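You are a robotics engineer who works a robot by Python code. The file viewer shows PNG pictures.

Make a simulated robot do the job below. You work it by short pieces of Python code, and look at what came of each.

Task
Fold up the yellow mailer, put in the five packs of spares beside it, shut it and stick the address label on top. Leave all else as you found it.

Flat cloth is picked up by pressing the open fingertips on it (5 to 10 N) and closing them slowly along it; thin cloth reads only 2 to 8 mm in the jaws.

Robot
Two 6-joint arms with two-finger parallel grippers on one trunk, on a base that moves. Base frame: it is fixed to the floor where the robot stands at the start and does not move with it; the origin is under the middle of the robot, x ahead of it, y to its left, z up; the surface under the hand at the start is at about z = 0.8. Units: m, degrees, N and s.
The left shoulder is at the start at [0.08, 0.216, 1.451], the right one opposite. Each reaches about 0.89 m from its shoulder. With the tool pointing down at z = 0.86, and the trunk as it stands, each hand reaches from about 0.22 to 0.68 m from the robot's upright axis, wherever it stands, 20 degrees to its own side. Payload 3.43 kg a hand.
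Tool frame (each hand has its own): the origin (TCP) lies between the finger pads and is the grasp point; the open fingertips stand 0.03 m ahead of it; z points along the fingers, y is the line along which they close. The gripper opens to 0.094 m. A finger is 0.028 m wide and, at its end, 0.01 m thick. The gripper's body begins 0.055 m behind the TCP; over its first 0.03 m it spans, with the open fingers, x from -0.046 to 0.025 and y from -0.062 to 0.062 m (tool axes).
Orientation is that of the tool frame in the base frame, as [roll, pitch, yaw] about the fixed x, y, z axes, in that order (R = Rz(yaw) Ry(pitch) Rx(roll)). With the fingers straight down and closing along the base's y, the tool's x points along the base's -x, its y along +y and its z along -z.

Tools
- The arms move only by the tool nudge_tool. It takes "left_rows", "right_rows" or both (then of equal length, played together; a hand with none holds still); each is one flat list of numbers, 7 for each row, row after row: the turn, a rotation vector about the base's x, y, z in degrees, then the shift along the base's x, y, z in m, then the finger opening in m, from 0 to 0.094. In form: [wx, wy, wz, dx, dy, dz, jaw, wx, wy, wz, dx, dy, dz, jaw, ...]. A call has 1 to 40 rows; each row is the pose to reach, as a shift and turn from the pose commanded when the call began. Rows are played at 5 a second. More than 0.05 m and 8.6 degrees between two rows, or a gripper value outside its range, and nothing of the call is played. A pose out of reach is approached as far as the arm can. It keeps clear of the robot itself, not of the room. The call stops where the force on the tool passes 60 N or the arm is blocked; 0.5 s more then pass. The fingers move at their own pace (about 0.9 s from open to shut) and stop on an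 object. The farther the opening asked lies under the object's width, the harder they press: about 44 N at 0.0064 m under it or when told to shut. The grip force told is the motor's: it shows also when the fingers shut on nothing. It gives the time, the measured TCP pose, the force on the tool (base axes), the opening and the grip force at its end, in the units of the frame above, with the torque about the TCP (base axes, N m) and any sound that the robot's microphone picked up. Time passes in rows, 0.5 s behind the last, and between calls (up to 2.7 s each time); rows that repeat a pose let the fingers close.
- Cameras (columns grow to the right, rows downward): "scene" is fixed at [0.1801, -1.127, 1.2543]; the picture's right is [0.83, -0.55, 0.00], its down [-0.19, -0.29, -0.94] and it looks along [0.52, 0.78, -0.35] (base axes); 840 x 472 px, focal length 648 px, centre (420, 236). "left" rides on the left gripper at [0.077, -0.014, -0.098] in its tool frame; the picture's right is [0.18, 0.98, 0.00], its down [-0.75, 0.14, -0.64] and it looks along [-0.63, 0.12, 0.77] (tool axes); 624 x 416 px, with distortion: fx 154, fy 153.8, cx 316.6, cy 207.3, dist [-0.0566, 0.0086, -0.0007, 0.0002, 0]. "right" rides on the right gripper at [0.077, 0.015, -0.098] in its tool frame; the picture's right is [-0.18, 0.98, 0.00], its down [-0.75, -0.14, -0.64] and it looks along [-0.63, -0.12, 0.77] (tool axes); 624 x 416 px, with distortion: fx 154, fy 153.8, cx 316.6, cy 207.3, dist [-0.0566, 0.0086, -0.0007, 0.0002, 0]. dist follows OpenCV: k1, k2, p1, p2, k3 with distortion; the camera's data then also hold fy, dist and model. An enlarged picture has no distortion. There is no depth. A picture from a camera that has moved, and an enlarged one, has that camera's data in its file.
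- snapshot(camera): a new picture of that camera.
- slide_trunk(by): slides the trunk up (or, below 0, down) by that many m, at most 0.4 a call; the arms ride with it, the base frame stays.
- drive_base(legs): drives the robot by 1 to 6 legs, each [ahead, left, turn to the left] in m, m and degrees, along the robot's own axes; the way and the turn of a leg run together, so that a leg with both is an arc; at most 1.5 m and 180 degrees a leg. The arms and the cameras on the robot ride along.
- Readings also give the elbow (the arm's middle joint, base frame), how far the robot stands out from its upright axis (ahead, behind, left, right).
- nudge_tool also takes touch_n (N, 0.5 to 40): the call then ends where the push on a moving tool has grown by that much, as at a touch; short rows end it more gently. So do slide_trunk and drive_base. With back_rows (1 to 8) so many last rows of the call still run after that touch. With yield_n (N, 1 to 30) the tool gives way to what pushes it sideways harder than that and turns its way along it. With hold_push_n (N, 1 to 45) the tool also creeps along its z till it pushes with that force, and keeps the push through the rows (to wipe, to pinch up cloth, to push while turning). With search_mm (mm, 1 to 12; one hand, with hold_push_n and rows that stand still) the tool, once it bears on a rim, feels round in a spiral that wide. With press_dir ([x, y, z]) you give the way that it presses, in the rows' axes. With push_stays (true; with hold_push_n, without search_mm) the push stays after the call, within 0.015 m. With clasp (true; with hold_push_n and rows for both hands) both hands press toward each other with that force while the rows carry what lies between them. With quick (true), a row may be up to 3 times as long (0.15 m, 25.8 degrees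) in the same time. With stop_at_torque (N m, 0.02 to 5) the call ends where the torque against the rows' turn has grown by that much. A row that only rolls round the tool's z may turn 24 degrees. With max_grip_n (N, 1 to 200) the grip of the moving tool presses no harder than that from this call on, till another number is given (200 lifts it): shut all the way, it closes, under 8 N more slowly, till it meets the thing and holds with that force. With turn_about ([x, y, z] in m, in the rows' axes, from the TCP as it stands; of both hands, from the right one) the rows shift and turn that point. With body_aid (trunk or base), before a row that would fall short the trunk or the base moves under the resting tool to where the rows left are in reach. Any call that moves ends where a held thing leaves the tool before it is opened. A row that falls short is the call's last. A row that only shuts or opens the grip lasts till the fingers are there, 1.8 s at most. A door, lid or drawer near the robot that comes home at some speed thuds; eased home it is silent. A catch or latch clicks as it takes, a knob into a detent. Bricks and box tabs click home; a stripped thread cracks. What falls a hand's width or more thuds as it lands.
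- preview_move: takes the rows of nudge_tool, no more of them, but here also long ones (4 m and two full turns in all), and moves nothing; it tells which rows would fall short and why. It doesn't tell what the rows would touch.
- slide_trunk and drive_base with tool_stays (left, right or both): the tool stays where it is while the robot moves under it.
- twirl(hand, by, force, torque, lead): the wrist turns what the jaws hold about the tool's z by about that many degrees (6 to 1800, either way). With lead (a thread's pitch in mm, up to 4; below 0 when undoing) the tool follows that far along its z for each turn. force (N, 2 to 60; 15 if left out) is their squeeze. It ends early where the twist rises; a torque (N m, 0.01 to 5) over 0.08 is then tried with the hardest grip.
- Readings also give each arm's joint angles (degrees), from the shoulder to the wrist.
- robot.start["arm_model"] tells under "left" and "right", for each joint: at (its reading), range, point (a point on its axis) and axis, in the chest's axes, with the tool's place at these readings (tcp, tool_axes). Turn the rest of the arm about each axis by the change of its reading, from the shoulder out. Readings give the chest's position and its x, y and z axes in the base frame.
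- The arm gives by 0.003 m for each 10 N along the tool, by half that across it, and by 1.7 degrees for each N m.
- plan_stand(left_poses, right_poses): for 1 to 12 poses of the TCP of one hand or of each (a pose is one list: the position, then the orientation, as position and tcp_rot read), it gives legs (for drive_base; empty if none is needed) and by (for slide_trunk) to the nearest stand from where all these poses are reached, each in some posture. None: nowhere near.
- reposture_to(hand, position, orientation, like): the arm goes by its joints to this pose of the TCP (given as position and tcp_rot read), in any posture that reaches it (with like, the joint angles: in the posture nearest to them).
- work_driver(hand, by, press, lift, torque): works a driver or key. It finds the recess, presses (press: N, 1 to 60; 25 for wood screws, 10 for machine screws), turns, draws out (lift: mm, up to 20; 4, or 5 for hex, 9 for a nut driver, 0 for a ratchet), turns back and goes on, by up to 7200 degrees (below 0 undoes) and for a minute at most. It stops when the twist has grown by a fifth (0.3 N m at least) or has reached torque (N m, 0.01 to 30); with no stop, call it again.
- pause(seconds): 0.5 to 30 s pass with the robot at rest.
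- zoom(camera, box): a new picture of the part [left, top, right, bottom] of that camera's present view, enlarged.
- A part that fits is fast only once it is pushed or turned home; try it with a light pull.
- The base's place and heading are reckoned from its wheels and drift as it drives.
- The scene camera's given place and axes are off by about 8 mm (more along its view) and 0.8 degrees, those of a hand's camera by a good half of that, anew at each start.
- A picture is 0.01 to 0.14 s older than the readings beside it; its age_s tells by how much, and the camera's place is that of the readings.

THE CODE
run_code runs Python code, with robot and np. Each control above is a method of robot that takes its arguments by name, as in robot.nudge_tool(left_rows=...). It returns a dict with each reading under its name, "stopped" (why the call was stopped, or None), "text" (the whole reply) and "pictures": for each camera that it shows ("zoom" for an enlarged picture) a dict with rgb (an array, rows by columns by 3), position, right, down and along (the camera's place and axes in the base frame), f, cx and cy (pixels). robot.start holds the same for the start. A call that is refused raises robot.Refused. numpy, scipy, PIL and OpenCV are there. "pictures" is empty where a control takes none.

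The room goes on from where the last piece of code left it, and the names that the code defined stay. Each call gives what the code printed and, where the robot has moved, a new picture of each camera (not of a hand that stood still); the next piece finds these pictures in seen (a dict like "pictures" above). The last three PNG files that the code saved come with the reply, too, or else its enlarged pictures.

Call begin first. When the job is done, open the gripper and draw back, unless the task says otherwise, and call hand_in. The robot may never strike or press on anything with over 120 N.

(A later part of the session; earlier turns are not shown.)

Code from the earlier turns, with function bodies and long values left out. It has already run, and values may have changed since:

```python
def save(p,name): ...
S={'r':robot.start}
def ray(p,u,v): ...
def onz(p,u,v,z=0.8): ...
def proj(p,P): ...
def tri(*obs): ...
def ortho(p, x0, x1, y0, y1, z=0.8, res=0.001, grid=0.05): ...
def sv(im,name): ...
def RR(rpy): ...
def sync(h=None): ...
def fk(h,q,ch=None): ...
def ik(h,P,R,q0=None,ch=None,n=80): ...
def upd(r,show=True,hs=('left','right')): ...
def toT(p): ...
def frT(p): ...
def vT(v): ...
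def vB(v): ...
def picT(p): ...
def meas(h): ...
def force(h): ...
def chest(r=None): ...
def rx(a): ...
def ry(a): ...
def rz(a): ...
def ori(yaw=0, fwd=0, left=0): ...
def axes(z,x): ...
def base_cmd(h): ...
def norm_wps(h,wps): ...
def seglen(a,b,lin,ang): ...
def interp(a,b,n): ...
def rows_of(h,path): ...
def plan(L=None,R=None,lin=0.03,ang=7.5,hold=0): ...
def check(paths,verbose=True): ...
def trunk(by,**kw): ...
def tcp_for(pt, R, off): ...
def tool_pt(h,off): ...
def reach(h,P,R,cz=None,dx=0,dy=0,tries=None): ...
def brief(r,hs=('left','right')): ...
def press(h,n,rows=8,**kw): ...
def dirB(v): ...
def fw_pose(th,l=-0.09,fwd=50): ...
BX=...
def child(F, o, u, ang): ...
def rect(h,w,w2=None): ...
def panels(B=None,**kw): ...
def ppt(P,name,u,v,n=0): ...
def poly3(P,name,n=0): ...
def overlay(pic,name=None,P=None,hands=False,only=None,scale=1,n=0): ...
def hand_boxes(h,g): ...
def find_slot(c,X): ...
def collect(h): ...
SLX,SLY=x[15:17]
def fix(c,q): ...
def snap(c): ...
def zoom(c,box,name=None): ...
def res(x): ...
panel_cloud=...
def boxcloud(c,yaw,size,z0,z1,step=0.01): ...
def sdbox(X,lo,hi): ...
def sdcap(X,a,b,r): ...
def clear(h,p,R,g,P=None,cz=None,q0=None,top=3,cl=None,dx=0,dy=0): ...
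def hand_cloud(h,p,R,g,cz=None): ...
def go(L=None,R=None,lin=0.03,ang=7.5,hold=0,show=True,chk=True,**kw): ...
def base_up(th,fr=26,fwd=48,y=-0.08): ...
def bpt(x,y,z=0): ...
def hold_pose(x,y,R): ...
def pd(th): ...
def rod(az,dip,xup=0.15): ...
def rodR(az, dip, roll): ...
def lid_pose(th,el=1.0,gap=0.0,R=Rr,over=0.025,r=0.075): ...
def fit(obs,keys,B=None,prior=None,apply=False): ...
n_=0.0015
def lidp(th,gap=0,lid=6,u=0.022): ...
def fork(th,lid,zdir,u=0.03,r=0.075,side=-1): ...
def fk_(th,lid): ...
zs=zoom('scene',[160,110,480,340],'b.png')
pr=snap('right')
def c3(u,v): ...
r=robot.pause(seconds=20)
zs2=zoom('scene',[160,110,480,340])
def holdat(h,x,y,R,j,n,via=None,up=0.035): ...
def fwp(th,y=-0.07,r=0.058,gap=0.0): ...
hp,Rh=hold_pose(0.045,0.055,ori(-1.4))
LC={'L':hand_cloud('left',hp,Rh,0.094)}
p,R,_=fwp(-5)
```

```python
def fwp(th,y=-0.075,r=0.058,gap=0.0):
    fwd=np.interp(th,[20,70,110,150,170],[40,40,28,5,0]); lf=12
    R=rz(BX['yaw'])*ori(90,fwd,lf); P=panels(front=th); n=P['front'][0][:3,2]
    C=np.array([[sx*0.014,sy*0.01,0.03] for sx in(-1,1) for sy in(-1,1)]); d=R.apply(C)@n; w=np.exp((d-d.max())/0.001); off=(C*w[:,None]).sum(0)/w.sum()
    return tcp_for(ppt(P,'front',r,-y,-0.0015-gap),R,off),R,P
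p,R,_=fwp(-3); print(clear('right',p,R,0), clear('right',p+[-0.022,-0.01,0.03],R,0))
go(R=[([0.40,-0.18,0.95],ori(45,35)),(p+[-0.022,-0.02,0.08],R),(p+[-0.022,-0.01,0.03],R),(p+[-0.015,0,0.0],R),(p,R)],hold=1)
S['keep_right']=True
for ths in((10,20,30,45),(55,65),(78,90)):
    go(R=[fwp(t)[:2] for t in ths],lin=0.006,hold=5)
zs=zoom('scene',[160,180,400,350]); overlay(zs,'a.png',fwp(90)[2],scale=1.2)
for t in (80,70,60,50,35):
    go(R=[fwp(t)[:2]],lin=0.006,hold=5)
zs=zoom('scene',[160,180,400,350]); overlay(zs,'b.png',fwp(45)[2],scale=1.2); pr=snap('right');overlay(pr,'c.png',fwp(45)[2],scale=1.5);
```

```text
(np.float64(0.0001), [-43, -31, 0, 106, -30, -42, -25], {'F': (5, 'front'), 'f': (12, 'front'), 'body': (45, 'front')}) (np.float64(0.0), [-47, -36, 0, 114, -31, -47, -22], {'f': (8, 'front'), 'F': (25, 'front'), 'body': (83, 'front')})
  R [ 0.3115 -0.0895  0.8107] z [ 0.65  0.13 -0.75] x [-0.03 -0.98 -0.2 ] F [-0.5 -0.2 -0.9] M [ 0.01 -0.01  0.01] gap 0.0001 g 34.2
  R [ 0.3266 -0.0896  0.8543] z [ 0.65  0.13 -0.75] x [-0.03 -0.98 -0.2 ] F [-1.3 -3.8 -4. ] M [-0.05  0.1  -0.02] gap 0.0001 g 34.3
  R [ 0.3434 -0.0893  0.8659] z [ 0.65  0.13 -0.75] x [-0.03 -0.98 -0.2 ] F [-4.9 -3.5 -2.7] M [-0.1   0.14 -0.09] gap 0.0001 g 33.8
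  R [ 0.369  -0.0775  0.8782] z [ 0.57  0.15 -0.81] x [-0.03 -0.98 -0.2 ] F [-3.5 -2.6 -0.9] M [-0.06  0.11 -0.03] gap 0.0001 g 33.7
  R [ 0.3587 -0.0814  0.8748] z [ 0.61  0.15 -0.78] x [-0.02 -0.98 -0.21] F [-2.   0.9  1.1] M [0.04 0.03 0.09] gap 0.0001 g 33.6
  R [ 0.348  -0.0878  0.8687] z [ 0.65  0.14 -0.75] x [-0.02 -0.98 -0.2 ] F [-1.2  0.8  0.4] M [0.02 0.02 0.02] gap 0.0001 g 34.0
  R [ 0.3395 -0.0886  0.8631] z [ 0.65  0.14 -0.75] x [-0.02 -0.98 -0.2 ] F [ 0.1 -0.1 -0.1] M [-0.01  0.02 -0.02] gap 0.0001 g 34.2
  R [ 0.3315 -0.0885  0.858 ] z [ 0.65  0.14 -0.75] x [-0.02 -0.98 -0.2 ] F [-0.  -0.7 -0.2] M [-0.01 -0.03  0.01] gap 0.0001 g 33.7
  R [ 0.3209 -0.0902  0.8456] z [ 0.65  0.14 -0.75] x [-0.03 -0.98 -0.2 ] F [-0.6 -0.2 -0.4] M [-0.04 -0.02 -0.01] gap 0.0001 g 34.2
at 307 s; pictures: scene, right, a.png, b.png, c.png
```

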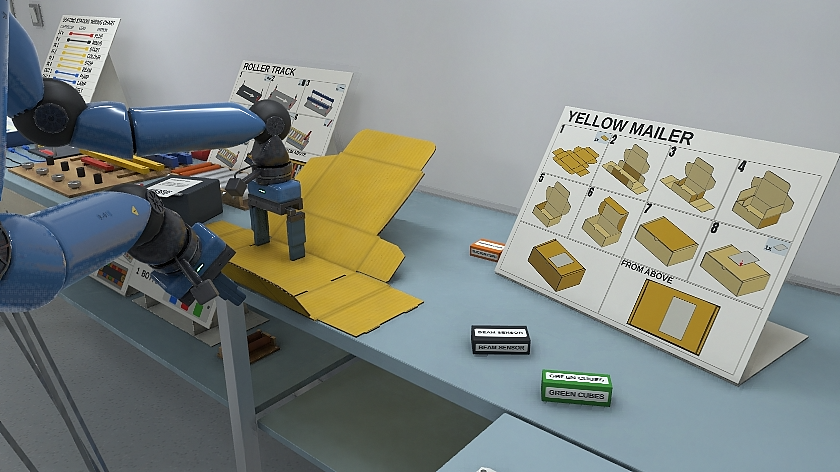

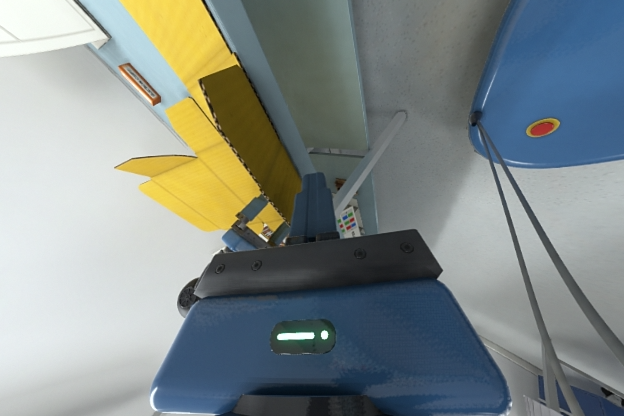

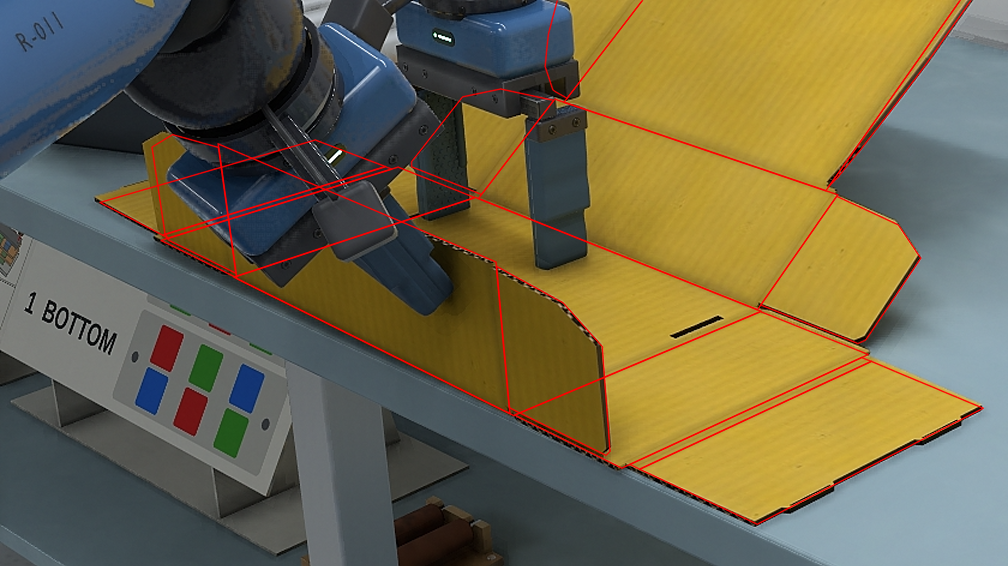

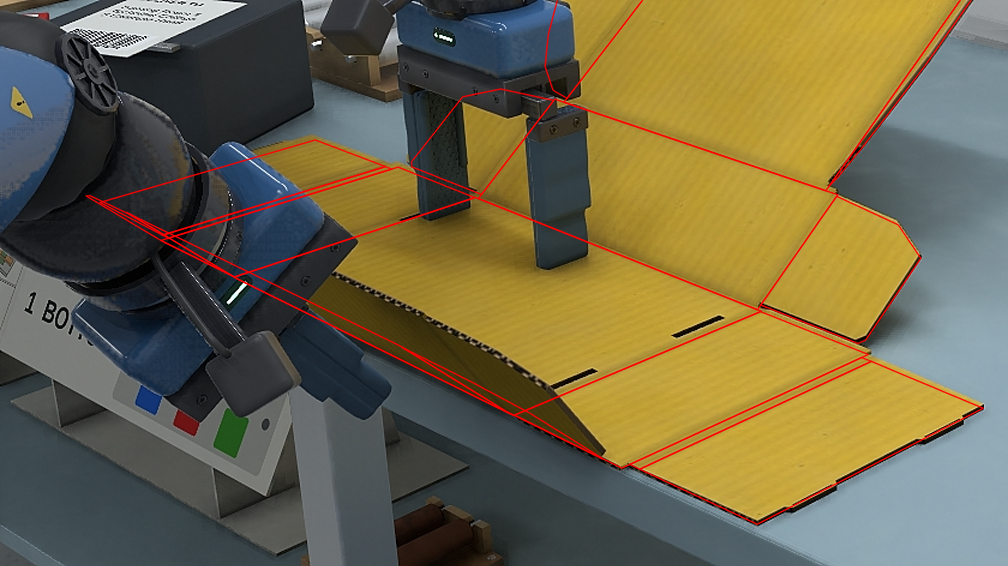

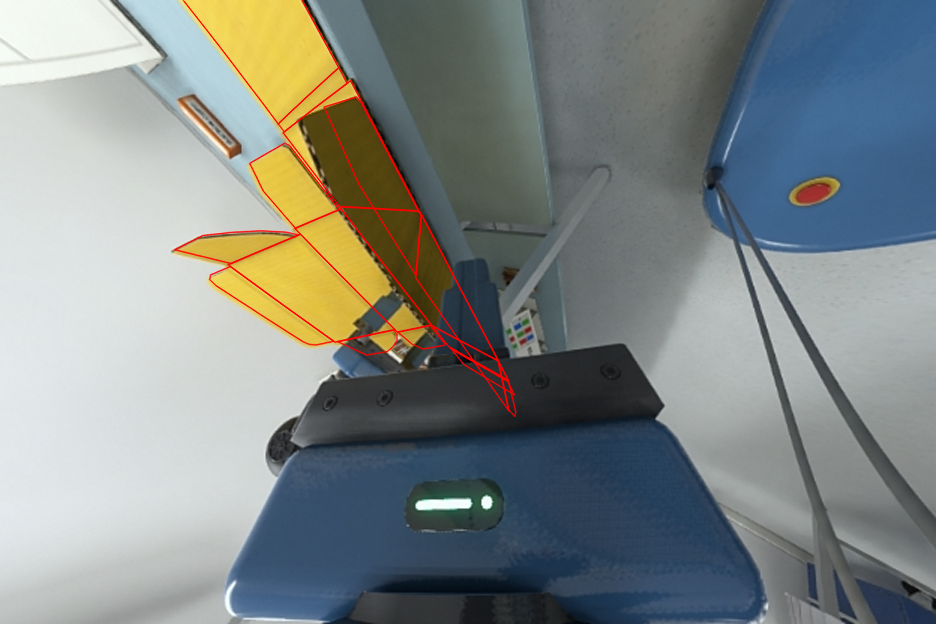

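```python
D=fit([(pr,'eFR',(0.072,-0.056,0),(199.5,80))],['front'])
go(R=[fwp(t)[:2] for t in(55,65,78,90,100,110,118)],lin=0.006,hold=5)
zs=zoom('scene',[160,180,400,350]); overlay(zs,'a.png',fwp(118)[2],scale=1.2)
go(R=[fwp(t)[:2] for t in(110,100,90,80,72)],lin=0.005,hold=2)
zs=zoom('scene',[160,180,400,350]); overlay(zs,'b.png',fwp(90)[2],scale=1.2); pr=snap('right');overlay(pr,'c.png',fwp(90)[2],scale=1.5);
```

```text
{'front': 57.1} err mm [0.]
  R [ 0.3996 -0.069   0.8797] z [ 0.4   0.17 -0.9 ] x [-0.03 -0.98 -0.2 ] F [-3.9 -1.8  0.1] M [-0.04  0.04 -0.1 ] gap 0.0001 g 34.1
  R [ 0.3512 -0.0871  0.8701] z [ 0.64  0.14 -0.76] x [-0.02 -0.98 -0.21] F [ 0.5 -0.   1. ] M [0.02 0.03 0.  ] gap 0.0001 g 34.2
at 315 s; pictures: scene, right, a.png, b.png, c.png
```

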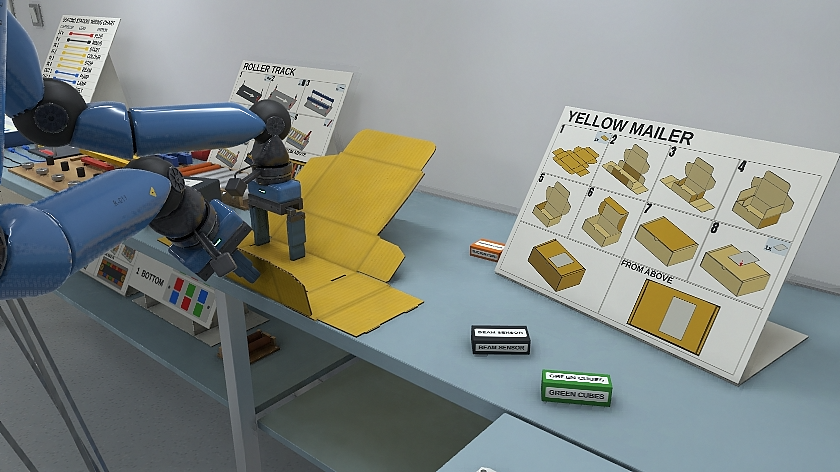

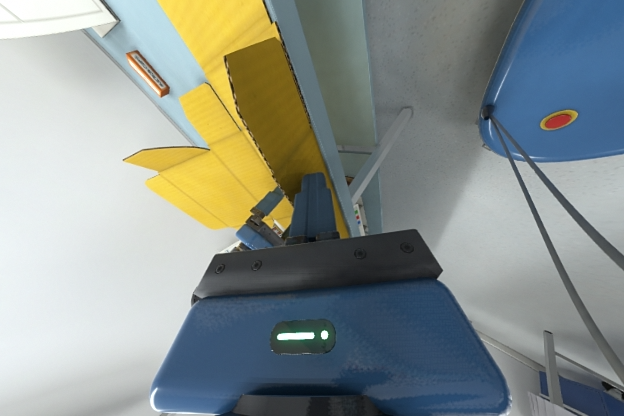

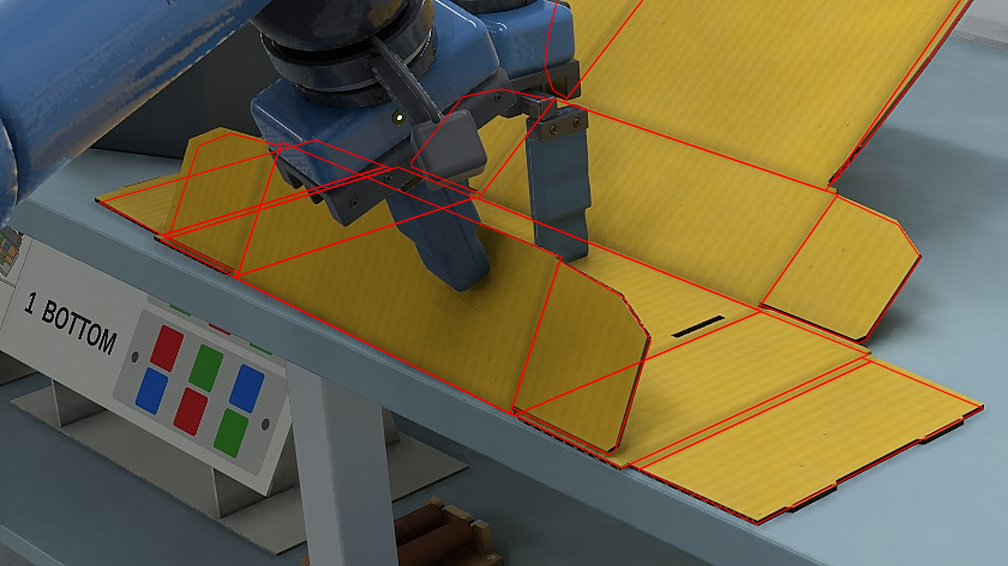

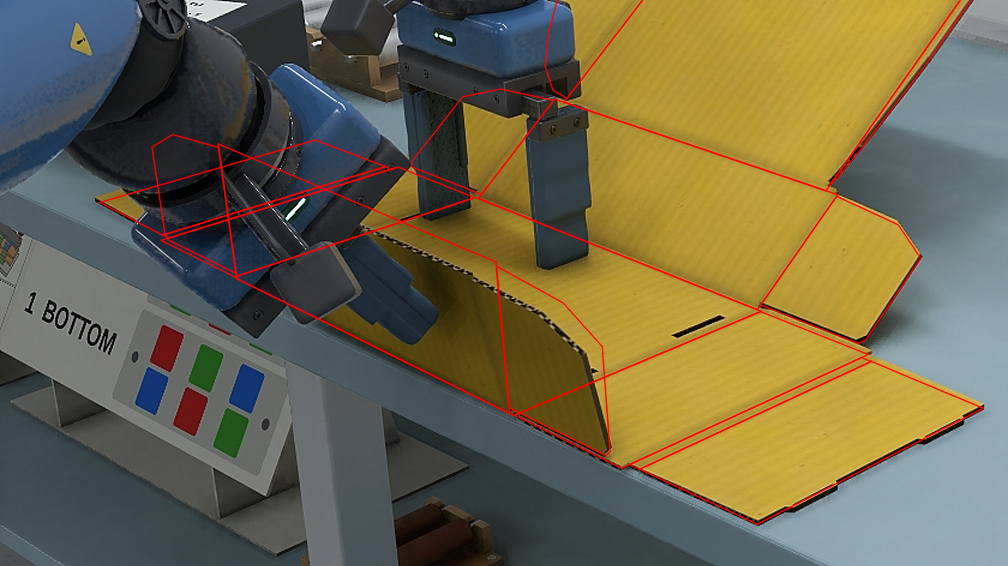

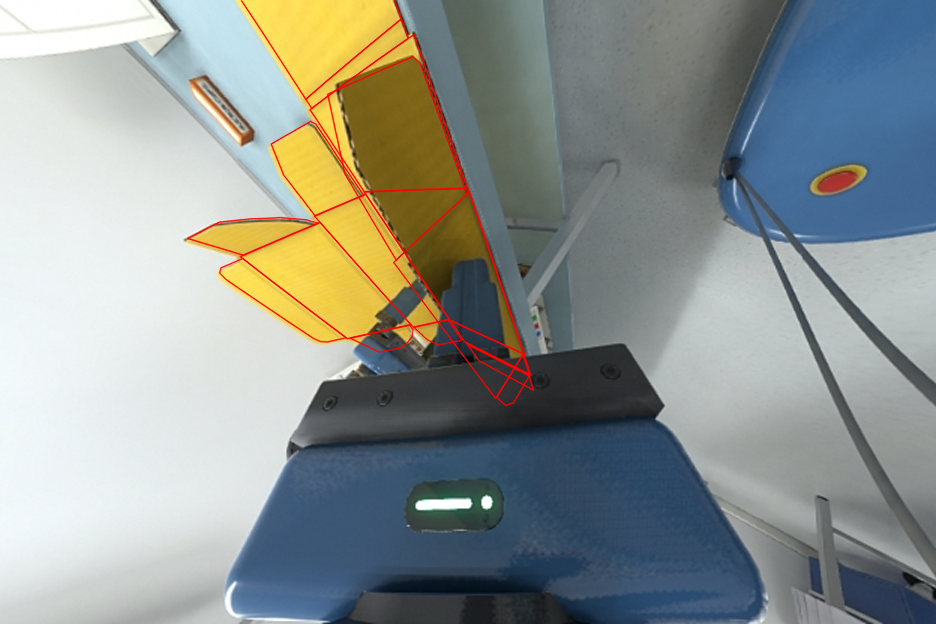

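```python
D=fit([(pr,'eFR',(0.072,-0.056,0),(224.5,56)),(zs,'eFR',(0.072,-0.056,0),(585/1.2,350/1.2))],['front'],B=dict(BX,front=80))
go(R=[fwp(t)[:2] for t in(80,90,100,110,120,126,131)],lin=0.006,hold=5)
go(R=[fwp(t)[:2] for t in(122,112,100,90,80,72)],lin=0.005,hold=2)
zs=zoom('scene',[160,180,400,350]); overlay(zs,'b.png',fwp(90)[2],scale=1.2); pr=snap('right');overlay(pr,'c.png',fwp(90)[2],scale=1.5);
```

```text
{'front': 81.4} err mm [0.8 1.8]
  R [ 0.4139 -0.0683  0.8752] z [ 0.28  0.19 -0.94] x [-0.03 -0.98 -0.2 ] F [-3.8 -2.   2.1] M [-0.1   0.1  -0.09] gap 0.0001 g 34.7
  R [ 0.3511 -0.0865  0.87  ] z [ 0.64  0.14 -0.75] x [-0.03 -0.98 -0.21] F [-0.3  0.1 -0.3] M [0.   0.   0.01] gap 0.0001 g 34.2
at 323 s; pictures: scene, b.png, c.png
```

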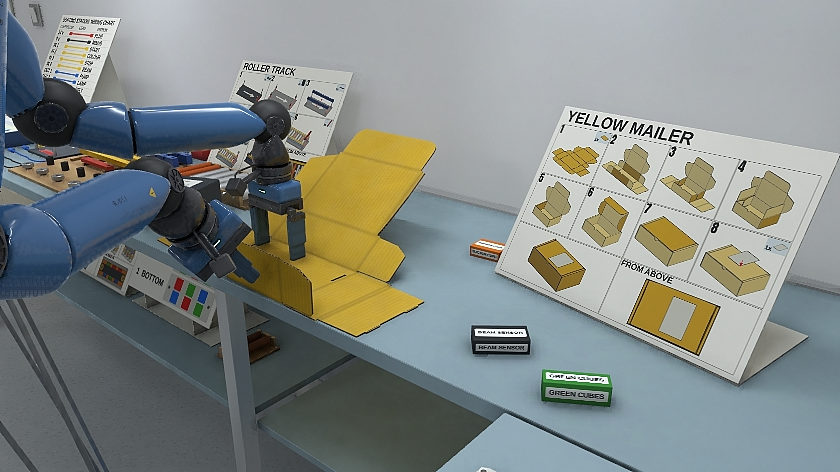

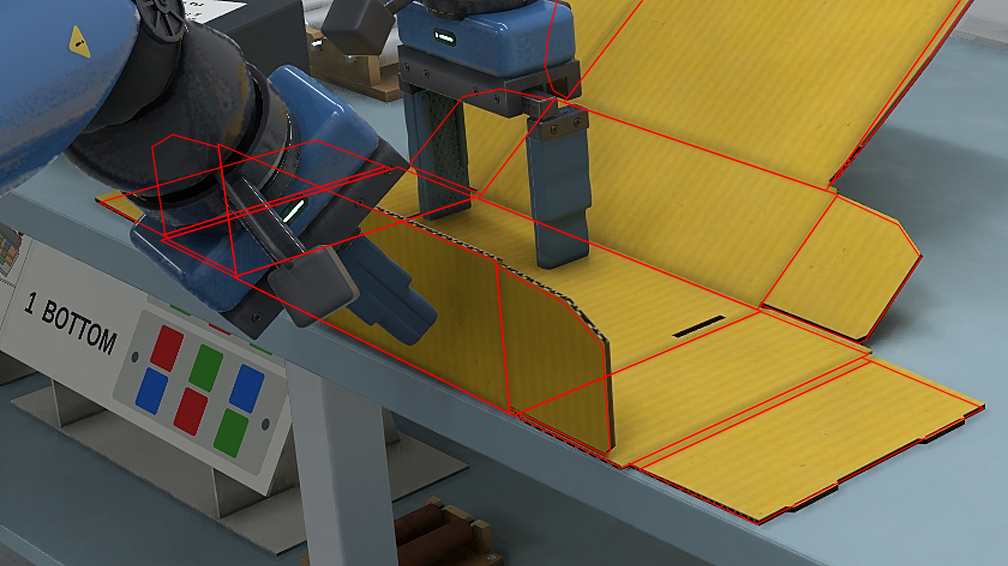

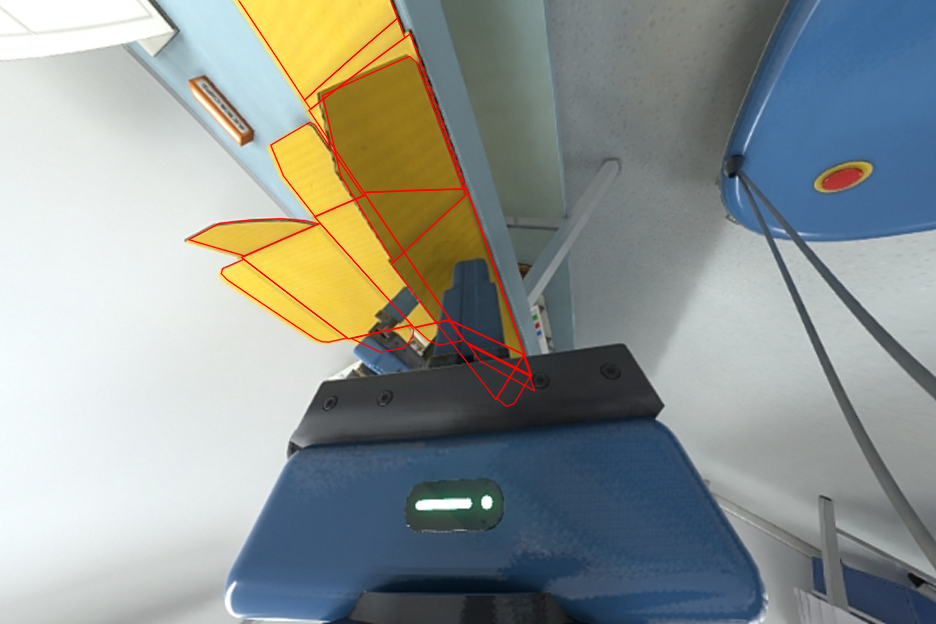

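```python
S['keep_right']=False
BX['front']=91
p=meas('right')[0]
go(R=[(p+[-0.005,-0.01,0.06],None),([0.42,-0.20,0.97],None),([0.52,-0.30,0.98],ori(0,25,30),0.024)])
for fwd,x in((10,-0.04),(14,-0.035),(20,-0.025),(14,-0.04)):
    hp=hold_pose(x,0.03,ori(-1.4,fwd))
    for th in(100,110):
        cl=panel_cloud(panels(back=th,lid=2,dR=35)); cl.pop('base')
        print(fwd,x,th,clear('left',*hp,0.094,cl=cl,top=6)[2])
ZK=np.array([(37,0.56,0.75,-0.35),(45,0.55,0.76,-0.34),(80,0.52,0.79,-0.33),(130,0.58,0.76,-0.30)])
for th in(BX['back'],60,90,110):
    p,R,P,dr=fk_(th,0); print(round(dr),clear('right',p,R,0.024,P,top=6,q0=[10,30,0,40,70,-60,-20]))
```

```text
R [ 0.5198 -0.2984  0.9801] z [ 0.42  0.45 -0.79] x [-0.91  0.21 -0.36] F [ 0.7 -0.2  0.1] M [-0.01  0.   -0.02] gap 0.0239 g 0.1
10 -0.04 100 {'f': (3, 'table'), 'F': (6, 'front'), 'body': (7, 'front'), 'house': (37, 'front'), 'bbox': (44, 'lid'), 'fore': (53, 'tuck')}
10 -0.04 110 {'f': (3, 'table'), 'fore': (6, 'tuck'), 'F': (6, 'front'), 'body': (7, 'front'), 'bbox': (12, 'lid'), 'wr': (25, 'tuck')}
14 -0.035 100 {'f': (3, 'table'), 'body': (5, 'front'), 'F': (5, 'front'), 'house': (35, 'front'), 'bbox': (48, 'lid'), 'cam': (53, 'front')}
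14 -0.035 110 {'f': (3, 'table'), 'body': (5, 'front'), 'F': (5, 'front'), 'fore': (17, 'tuck'), 'bbox': (17, 'lid'), 'wr': (33, 'tuck')}
20 -0.025 100 {'body': (1, 'front'), 'f': (3, 'table'), 'F': (7, 'front'), 'house': (31, 'front'), 'cam': (49, 'front'), 'bbox': (49, 'lid')}
20 -0.025 110 {'body': (1, 'front'), 'f': (3, 'table'), 'F': (7, 'front'), 'bbox': (23, 'lid'), 'house': (31, 'front'), 'fore': (31, 'tuck')}
14 -0.04 100 {'F': (1, 'front'), 'f': (3, 'table'), 'body': (7, 'front'), 'house': (37, 'front'), 'bbox': (53, 'lid'), 'cam': (57, 'front')}
14 -0.04 110 {'F': (1, 'front'), 'f': (3, 'table'), 'body': (7, 'front'), 'fore': (21, 'tuck'), 'bbox': (21, 'lid'), 'house': (37, 'front')}
38 (np.float64(0.0), [12, 20, 0, 61, 72, -63, -49], {'F': (10, 'dR'), 'f': (10, 'dR'), 'body': (41, 'dR'), 'cam': (66, 'eBR'), 'bbox': (70, 'dR'), 'house': (71, 'dR')})
38 (np.float64(0.0), [14, 11, 0, 79, 69, -70, -58], {'f': (10, 'dR'), 'F': (10, 'dR'), 'body': (42, 'dR'), 'bbox': (62, 'dR'), 'house': (72, 'dR'), 'cam': (86, 'iR')})
33 (np.float64(0.0001), [17, -1, 0, 95, 69, -75, -80], {'F': (10, 'dR'), 'f': (10, 'dR'), 'body': (33, 'dR'), 'bbox': (55, 'dR'), 'cam': (61, 'eFR'), 'house': (63, 'dR')})
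27 (np.float64(0.0), [19, -10, 0, 101, 71, -75, -102], {'f': (10, 'dR'), 'F': (10, 'dR'), 'body': (30, 'dR'), 'bbox': (55, 'dR'), 'house': (60, 'dR'), 'cam': (60, 'eFR')})
at 329 s; pictures: scene, right
```

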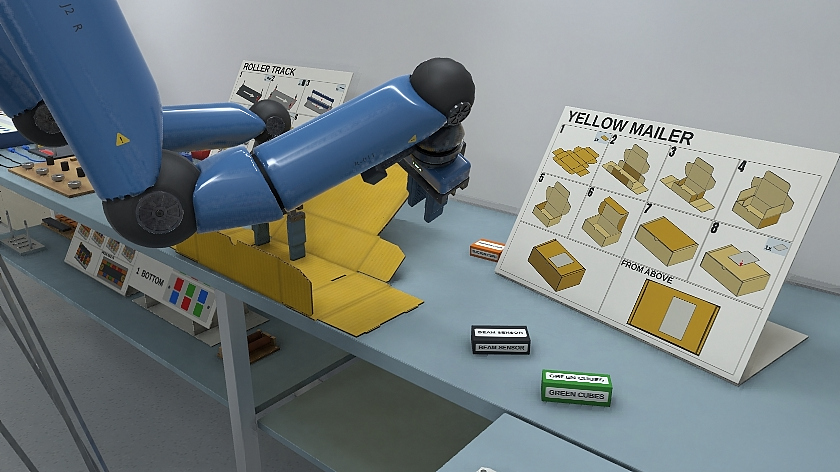

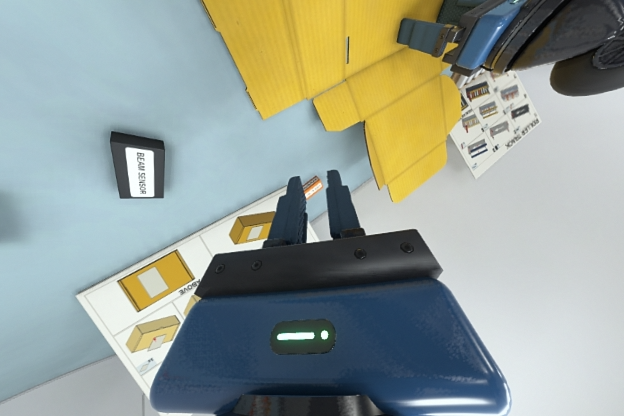

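```python
p,R,P,dr=fk_(BX['back'],0); z=R.apply([0,0,1])
go(R=[(p-z*0.075+[0,0,0.02],R,0.024),(p-z*0.075,R)])
go(R=[(p,R)],lin=0.008,hold=1)
go(R=[(None,None,0.012)],hold=2)
holdat('left',-0.034,0.03,ori(-1.4,12),0.094,28,up=0.02)
zs=zoom('scene',[160,100,480,340]); overlay(zs,'b.png',scale=1.2); overlay(snap('right'),'a.png',scale=1.5);
```

```text
R [ 0.6023 -0.2134  0.9447] z [ 0.56  0.75 -0.35] x [-0.69  0.19 -0.7 ] F [ 0.2 -0.5  0.4] M [-0.02 -0.   -0.05] gap 0.0239 g 0.0
  R [ 0.643  -0.1553  0.9181] z [ 0.56  0.75 -0.35] x [-0.69  0.19 -0.7 ] F [-1.   0.4 -0.9] M [0.   0.01 0.01] gap 0.0239 g 0.1
  R [ 0.643  -0.1559  0.9183] z [ 0.56  0.75 -0.35] x [-0.68  0.19 -0.7 ] F [ 0.3 -0.5  0.5] M [-0.02  0.03 -0.01] gap 0.0119 g 0.0
  L [0.4355 0.027  0.8347] z [ 0.21 -0.01 -0.98] x [-0.98  0.02 -0.21] F [-2.1  4.4 27.5] M [-0.05  0.29  0.02] gap 0.0938 g 0.1
at 340 s; pictures: scene, right, left, b.png, a.png
```

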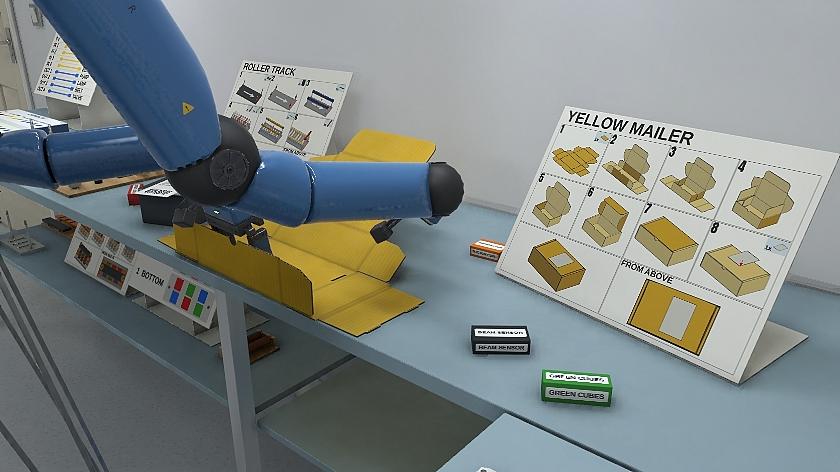

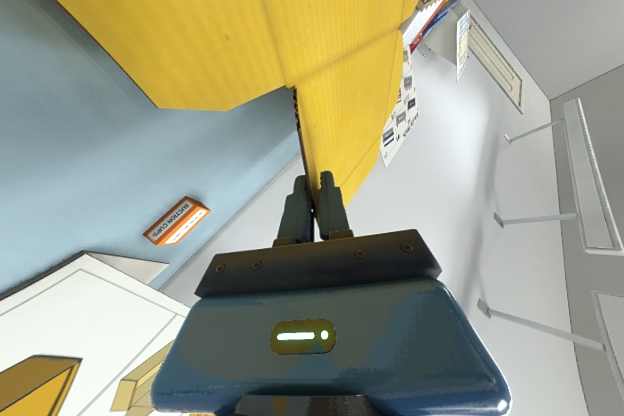

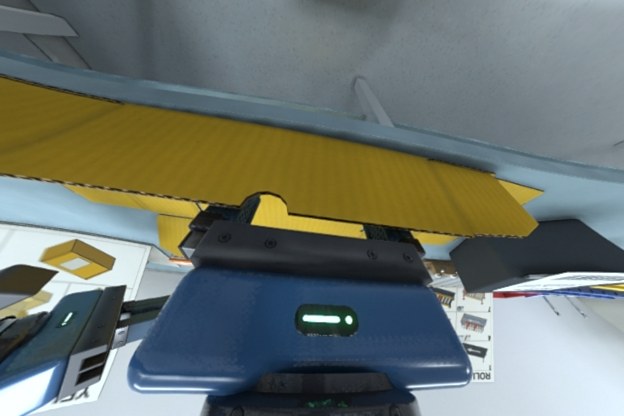

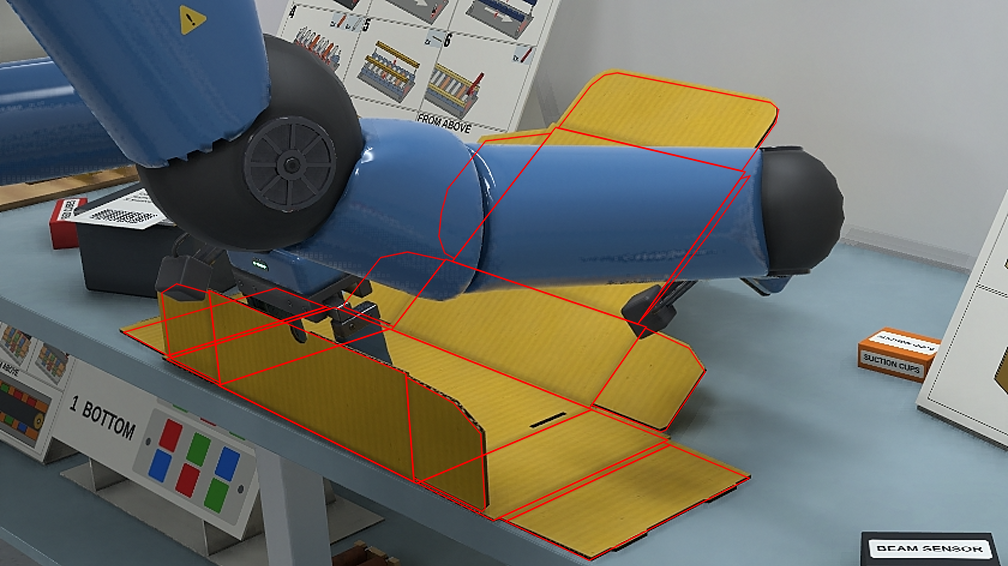

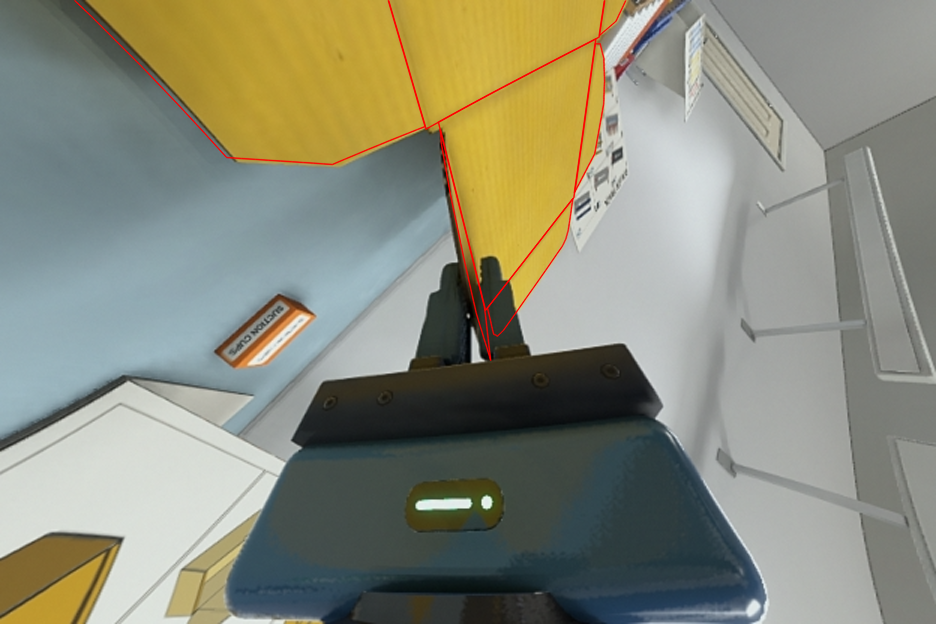

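```python
def gos(L=None,R=None,**kw):
    # like go, but carries on when a slack cage is reported as a lost thing
    for tries in range(4):
        try: return go(L=L,R=R,**kw)
        except RuntimeError as e:
            st=S['r']['stopped']
            if str(e)=='fell short or stopped' and st and 'held thing left' in st:
                h='left' if L is not None else 'right'; W=L if L is not None else R; p=meas(h)[0]
                d=[np.linalg.norm(np.array(w[0])-p) if w[0] is not None else 0 for w in W]; i=int(np.argmin(d))
                if i+1<len(W) and W[i][0] is not None and (np.array(W[i+1][0])-W[i][0])@(p-W[i][0])>0: i+=1
                if L is not None: L=L[i:]
                if R is not None: R=R[i:]
            else: raise
S['keep_right']=True
go(R=[(None,None,0.0135)],hold=1,show=False)
gos(R=[fk_(t,0)[:2] for t in(45,52,60,70,80,90)],lin=0.008,ang=4,hold=2)
gos(R=[fk_(t,0)[:2] for t in(100,105,109)],lin=0.008,ang=4,hold=5); print(force('left'))
zs=zoom('scene',[160,40,520,340]); overlay(zs,'b.png',fk_(107,0)[2],scale=1.2); overlay(snap('right'),'a.png',fk_(107,0)[2],scale=1.5)
gos(R=[fk_(t,0)[:2] for t in(100,90,80,70)],lin=0.006,ang=3,hold=4)
overlay(snap('right'),'c.png',fk_(70,0)[2],scale=1.5);
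```

```text
R [ 0.5174 -0.1583  0.965 ] z [ 0.54  0.78 -0.32] x [-0.19 -0.27 -0.95] F [ 1.5 -2.7  0.3] M [ 0.02  0.03 -0.17] gap 0.014 g 2.3
  R [ 0.4697 -0.1592  0.9521] z [ 0.56  0.77 -0.31] x [ 0.07 -0.41 -0.91] F [ 0.7 -5.7  0.1] M [ 0.16  0.07 -0.29] gap 0.015 g 7.0
[-1.8908  5.0155 26.3   ]
  R [ 0.5342 -0.1588  0.966 ] z [ 0.52  0.79 -0.32] x [-0.25 -0.22 -0.94] F [1.1 0.5 0.1] M [-0.01 -0.02  0.01] gap 0.0136 g 0.8
  STOPPED stopped in row 14 (right hand): the held thing left the tool; the commanded pose is now the measured one
  R [ 0.5705 -0.1568  0.9619] z [ 0.53  0.78 -0.33] x [-0.42 -0.1  -0.9 ] F [ 0.2 -0.3 -1.4] M [-0.    0.02 -0.05] gap 0.0136 g 0.8
at 354 s; pictures: scene, right, b.png, a.png, c.png
```

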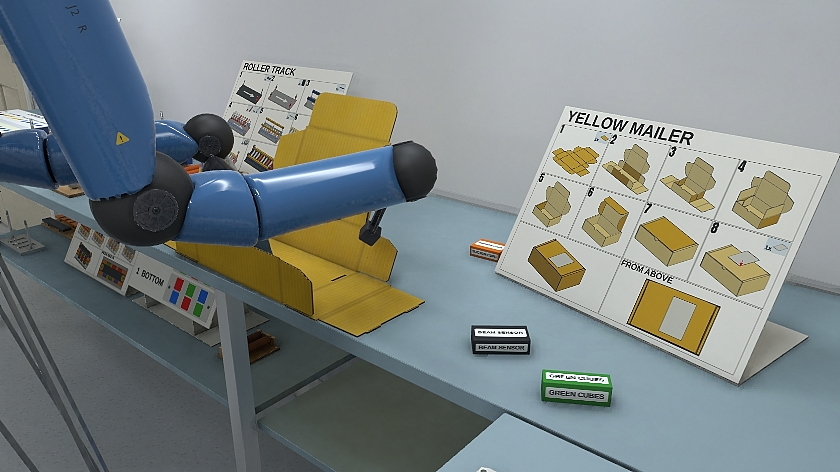

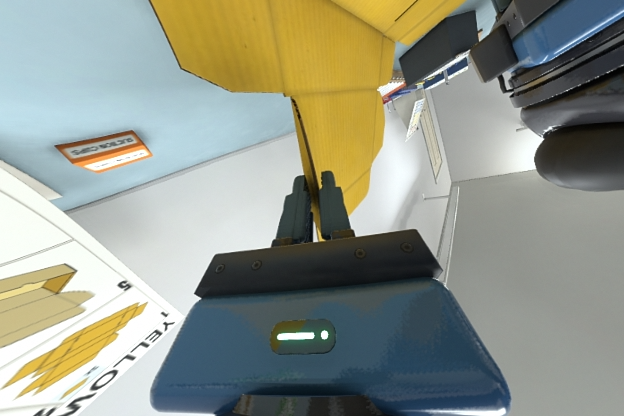

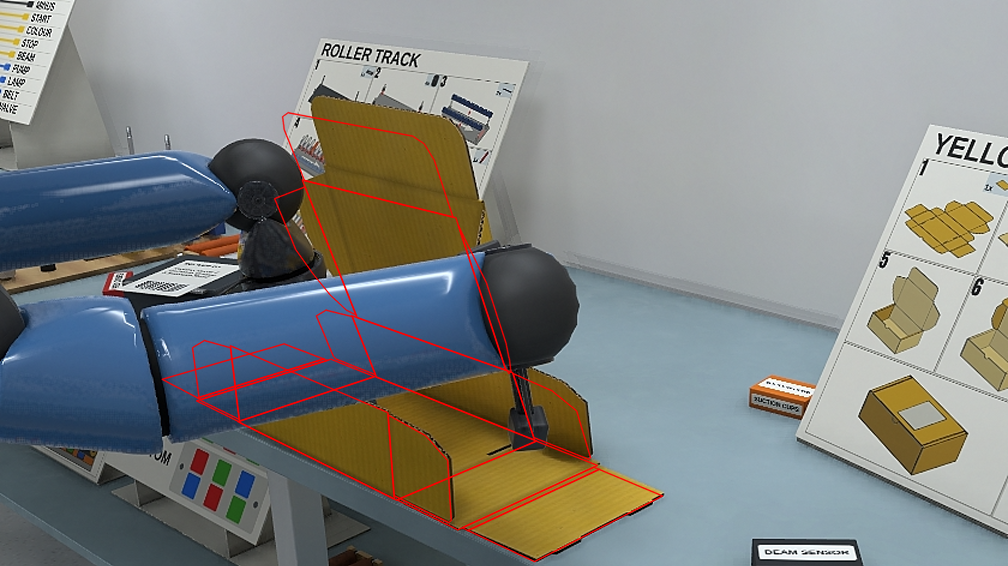

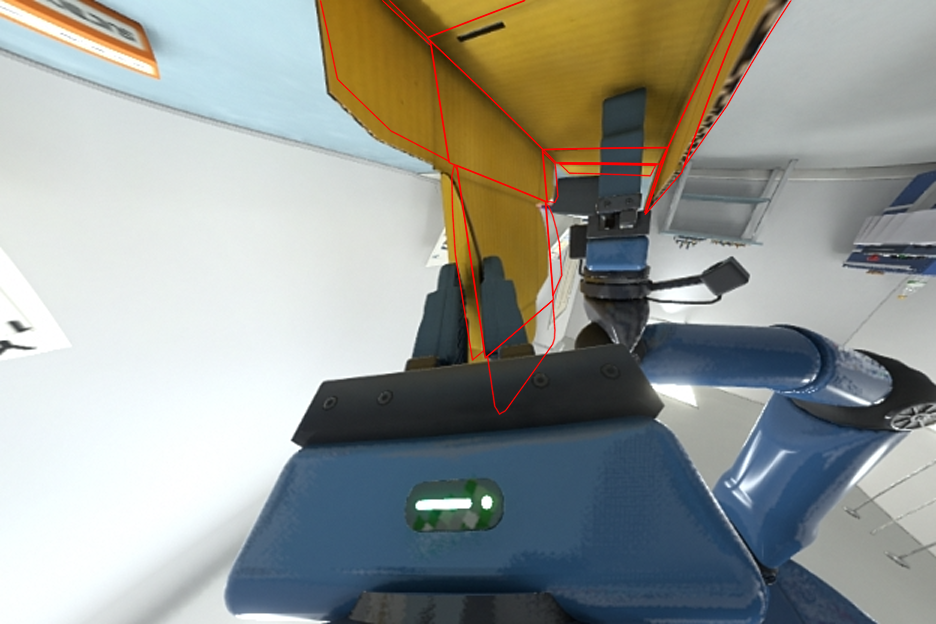

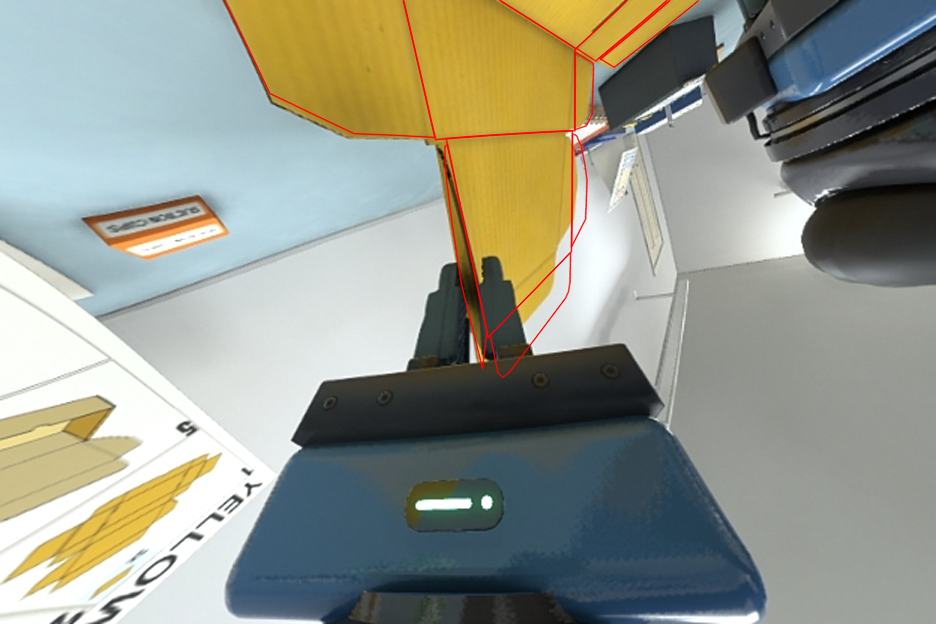

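```python
gos(R=[fk_(t,0)[:2] for t in(66,63)],lin=0.004,ang=2,hold=1)
gos(R=[(None,None,0.028)],hold=3)
S['keep_right']=False
p,R=meas('right'); z=R.apply([0,0,1])
go(R=[(p-z*0.08,R)],lin=0.01)
go(R=[([0.47,-0.29,0.96],ori(20,15,25))])
zs=zoom('scene',[200,60,520,340],'b.png'); pr=snap('right'); overlay(pr,'a.png',panels(back=62),scale=2);
```

```text
R [ 0.5871 -0.1551  0.957 ] z [ 0.53  0.78 -0.34] x [-0.49 -0.04 -0.87] F [ 0.1 -0.2  0.1] M [-0.02  0.04 -0.03] gap 0.0135 g 0.0
  R [ 0.5868 -0.1554  0.9573] z [ 0.53  0.77 -0.34] x [-0.49 -0.04 -0.87] F [ 0.2 -0.1  0.1] M [-0.   -0.01  0.01] gap 0.0286 g 0.0
  R [ 0.5439 -0.2196  0.9835] z [ 0.53  0.77 -0.34] x [-0.49 -0.04 -0.87] F [-0.3  0.8  0.3] M [ 0.   -0.02  0.  ] gap 0.0286 g 0.1
  R [ 0.47   -0.2882  0.9586] z [ 0.26  0.41 -0.87] x [-0.91 -0.2  -0.37] F [0.7 0.2 0.4] M [-0.01 -0.03 -0.02] gap 0.0286 g 0.1
at 360 s; pictures: scene, right, b.png, a.png
```

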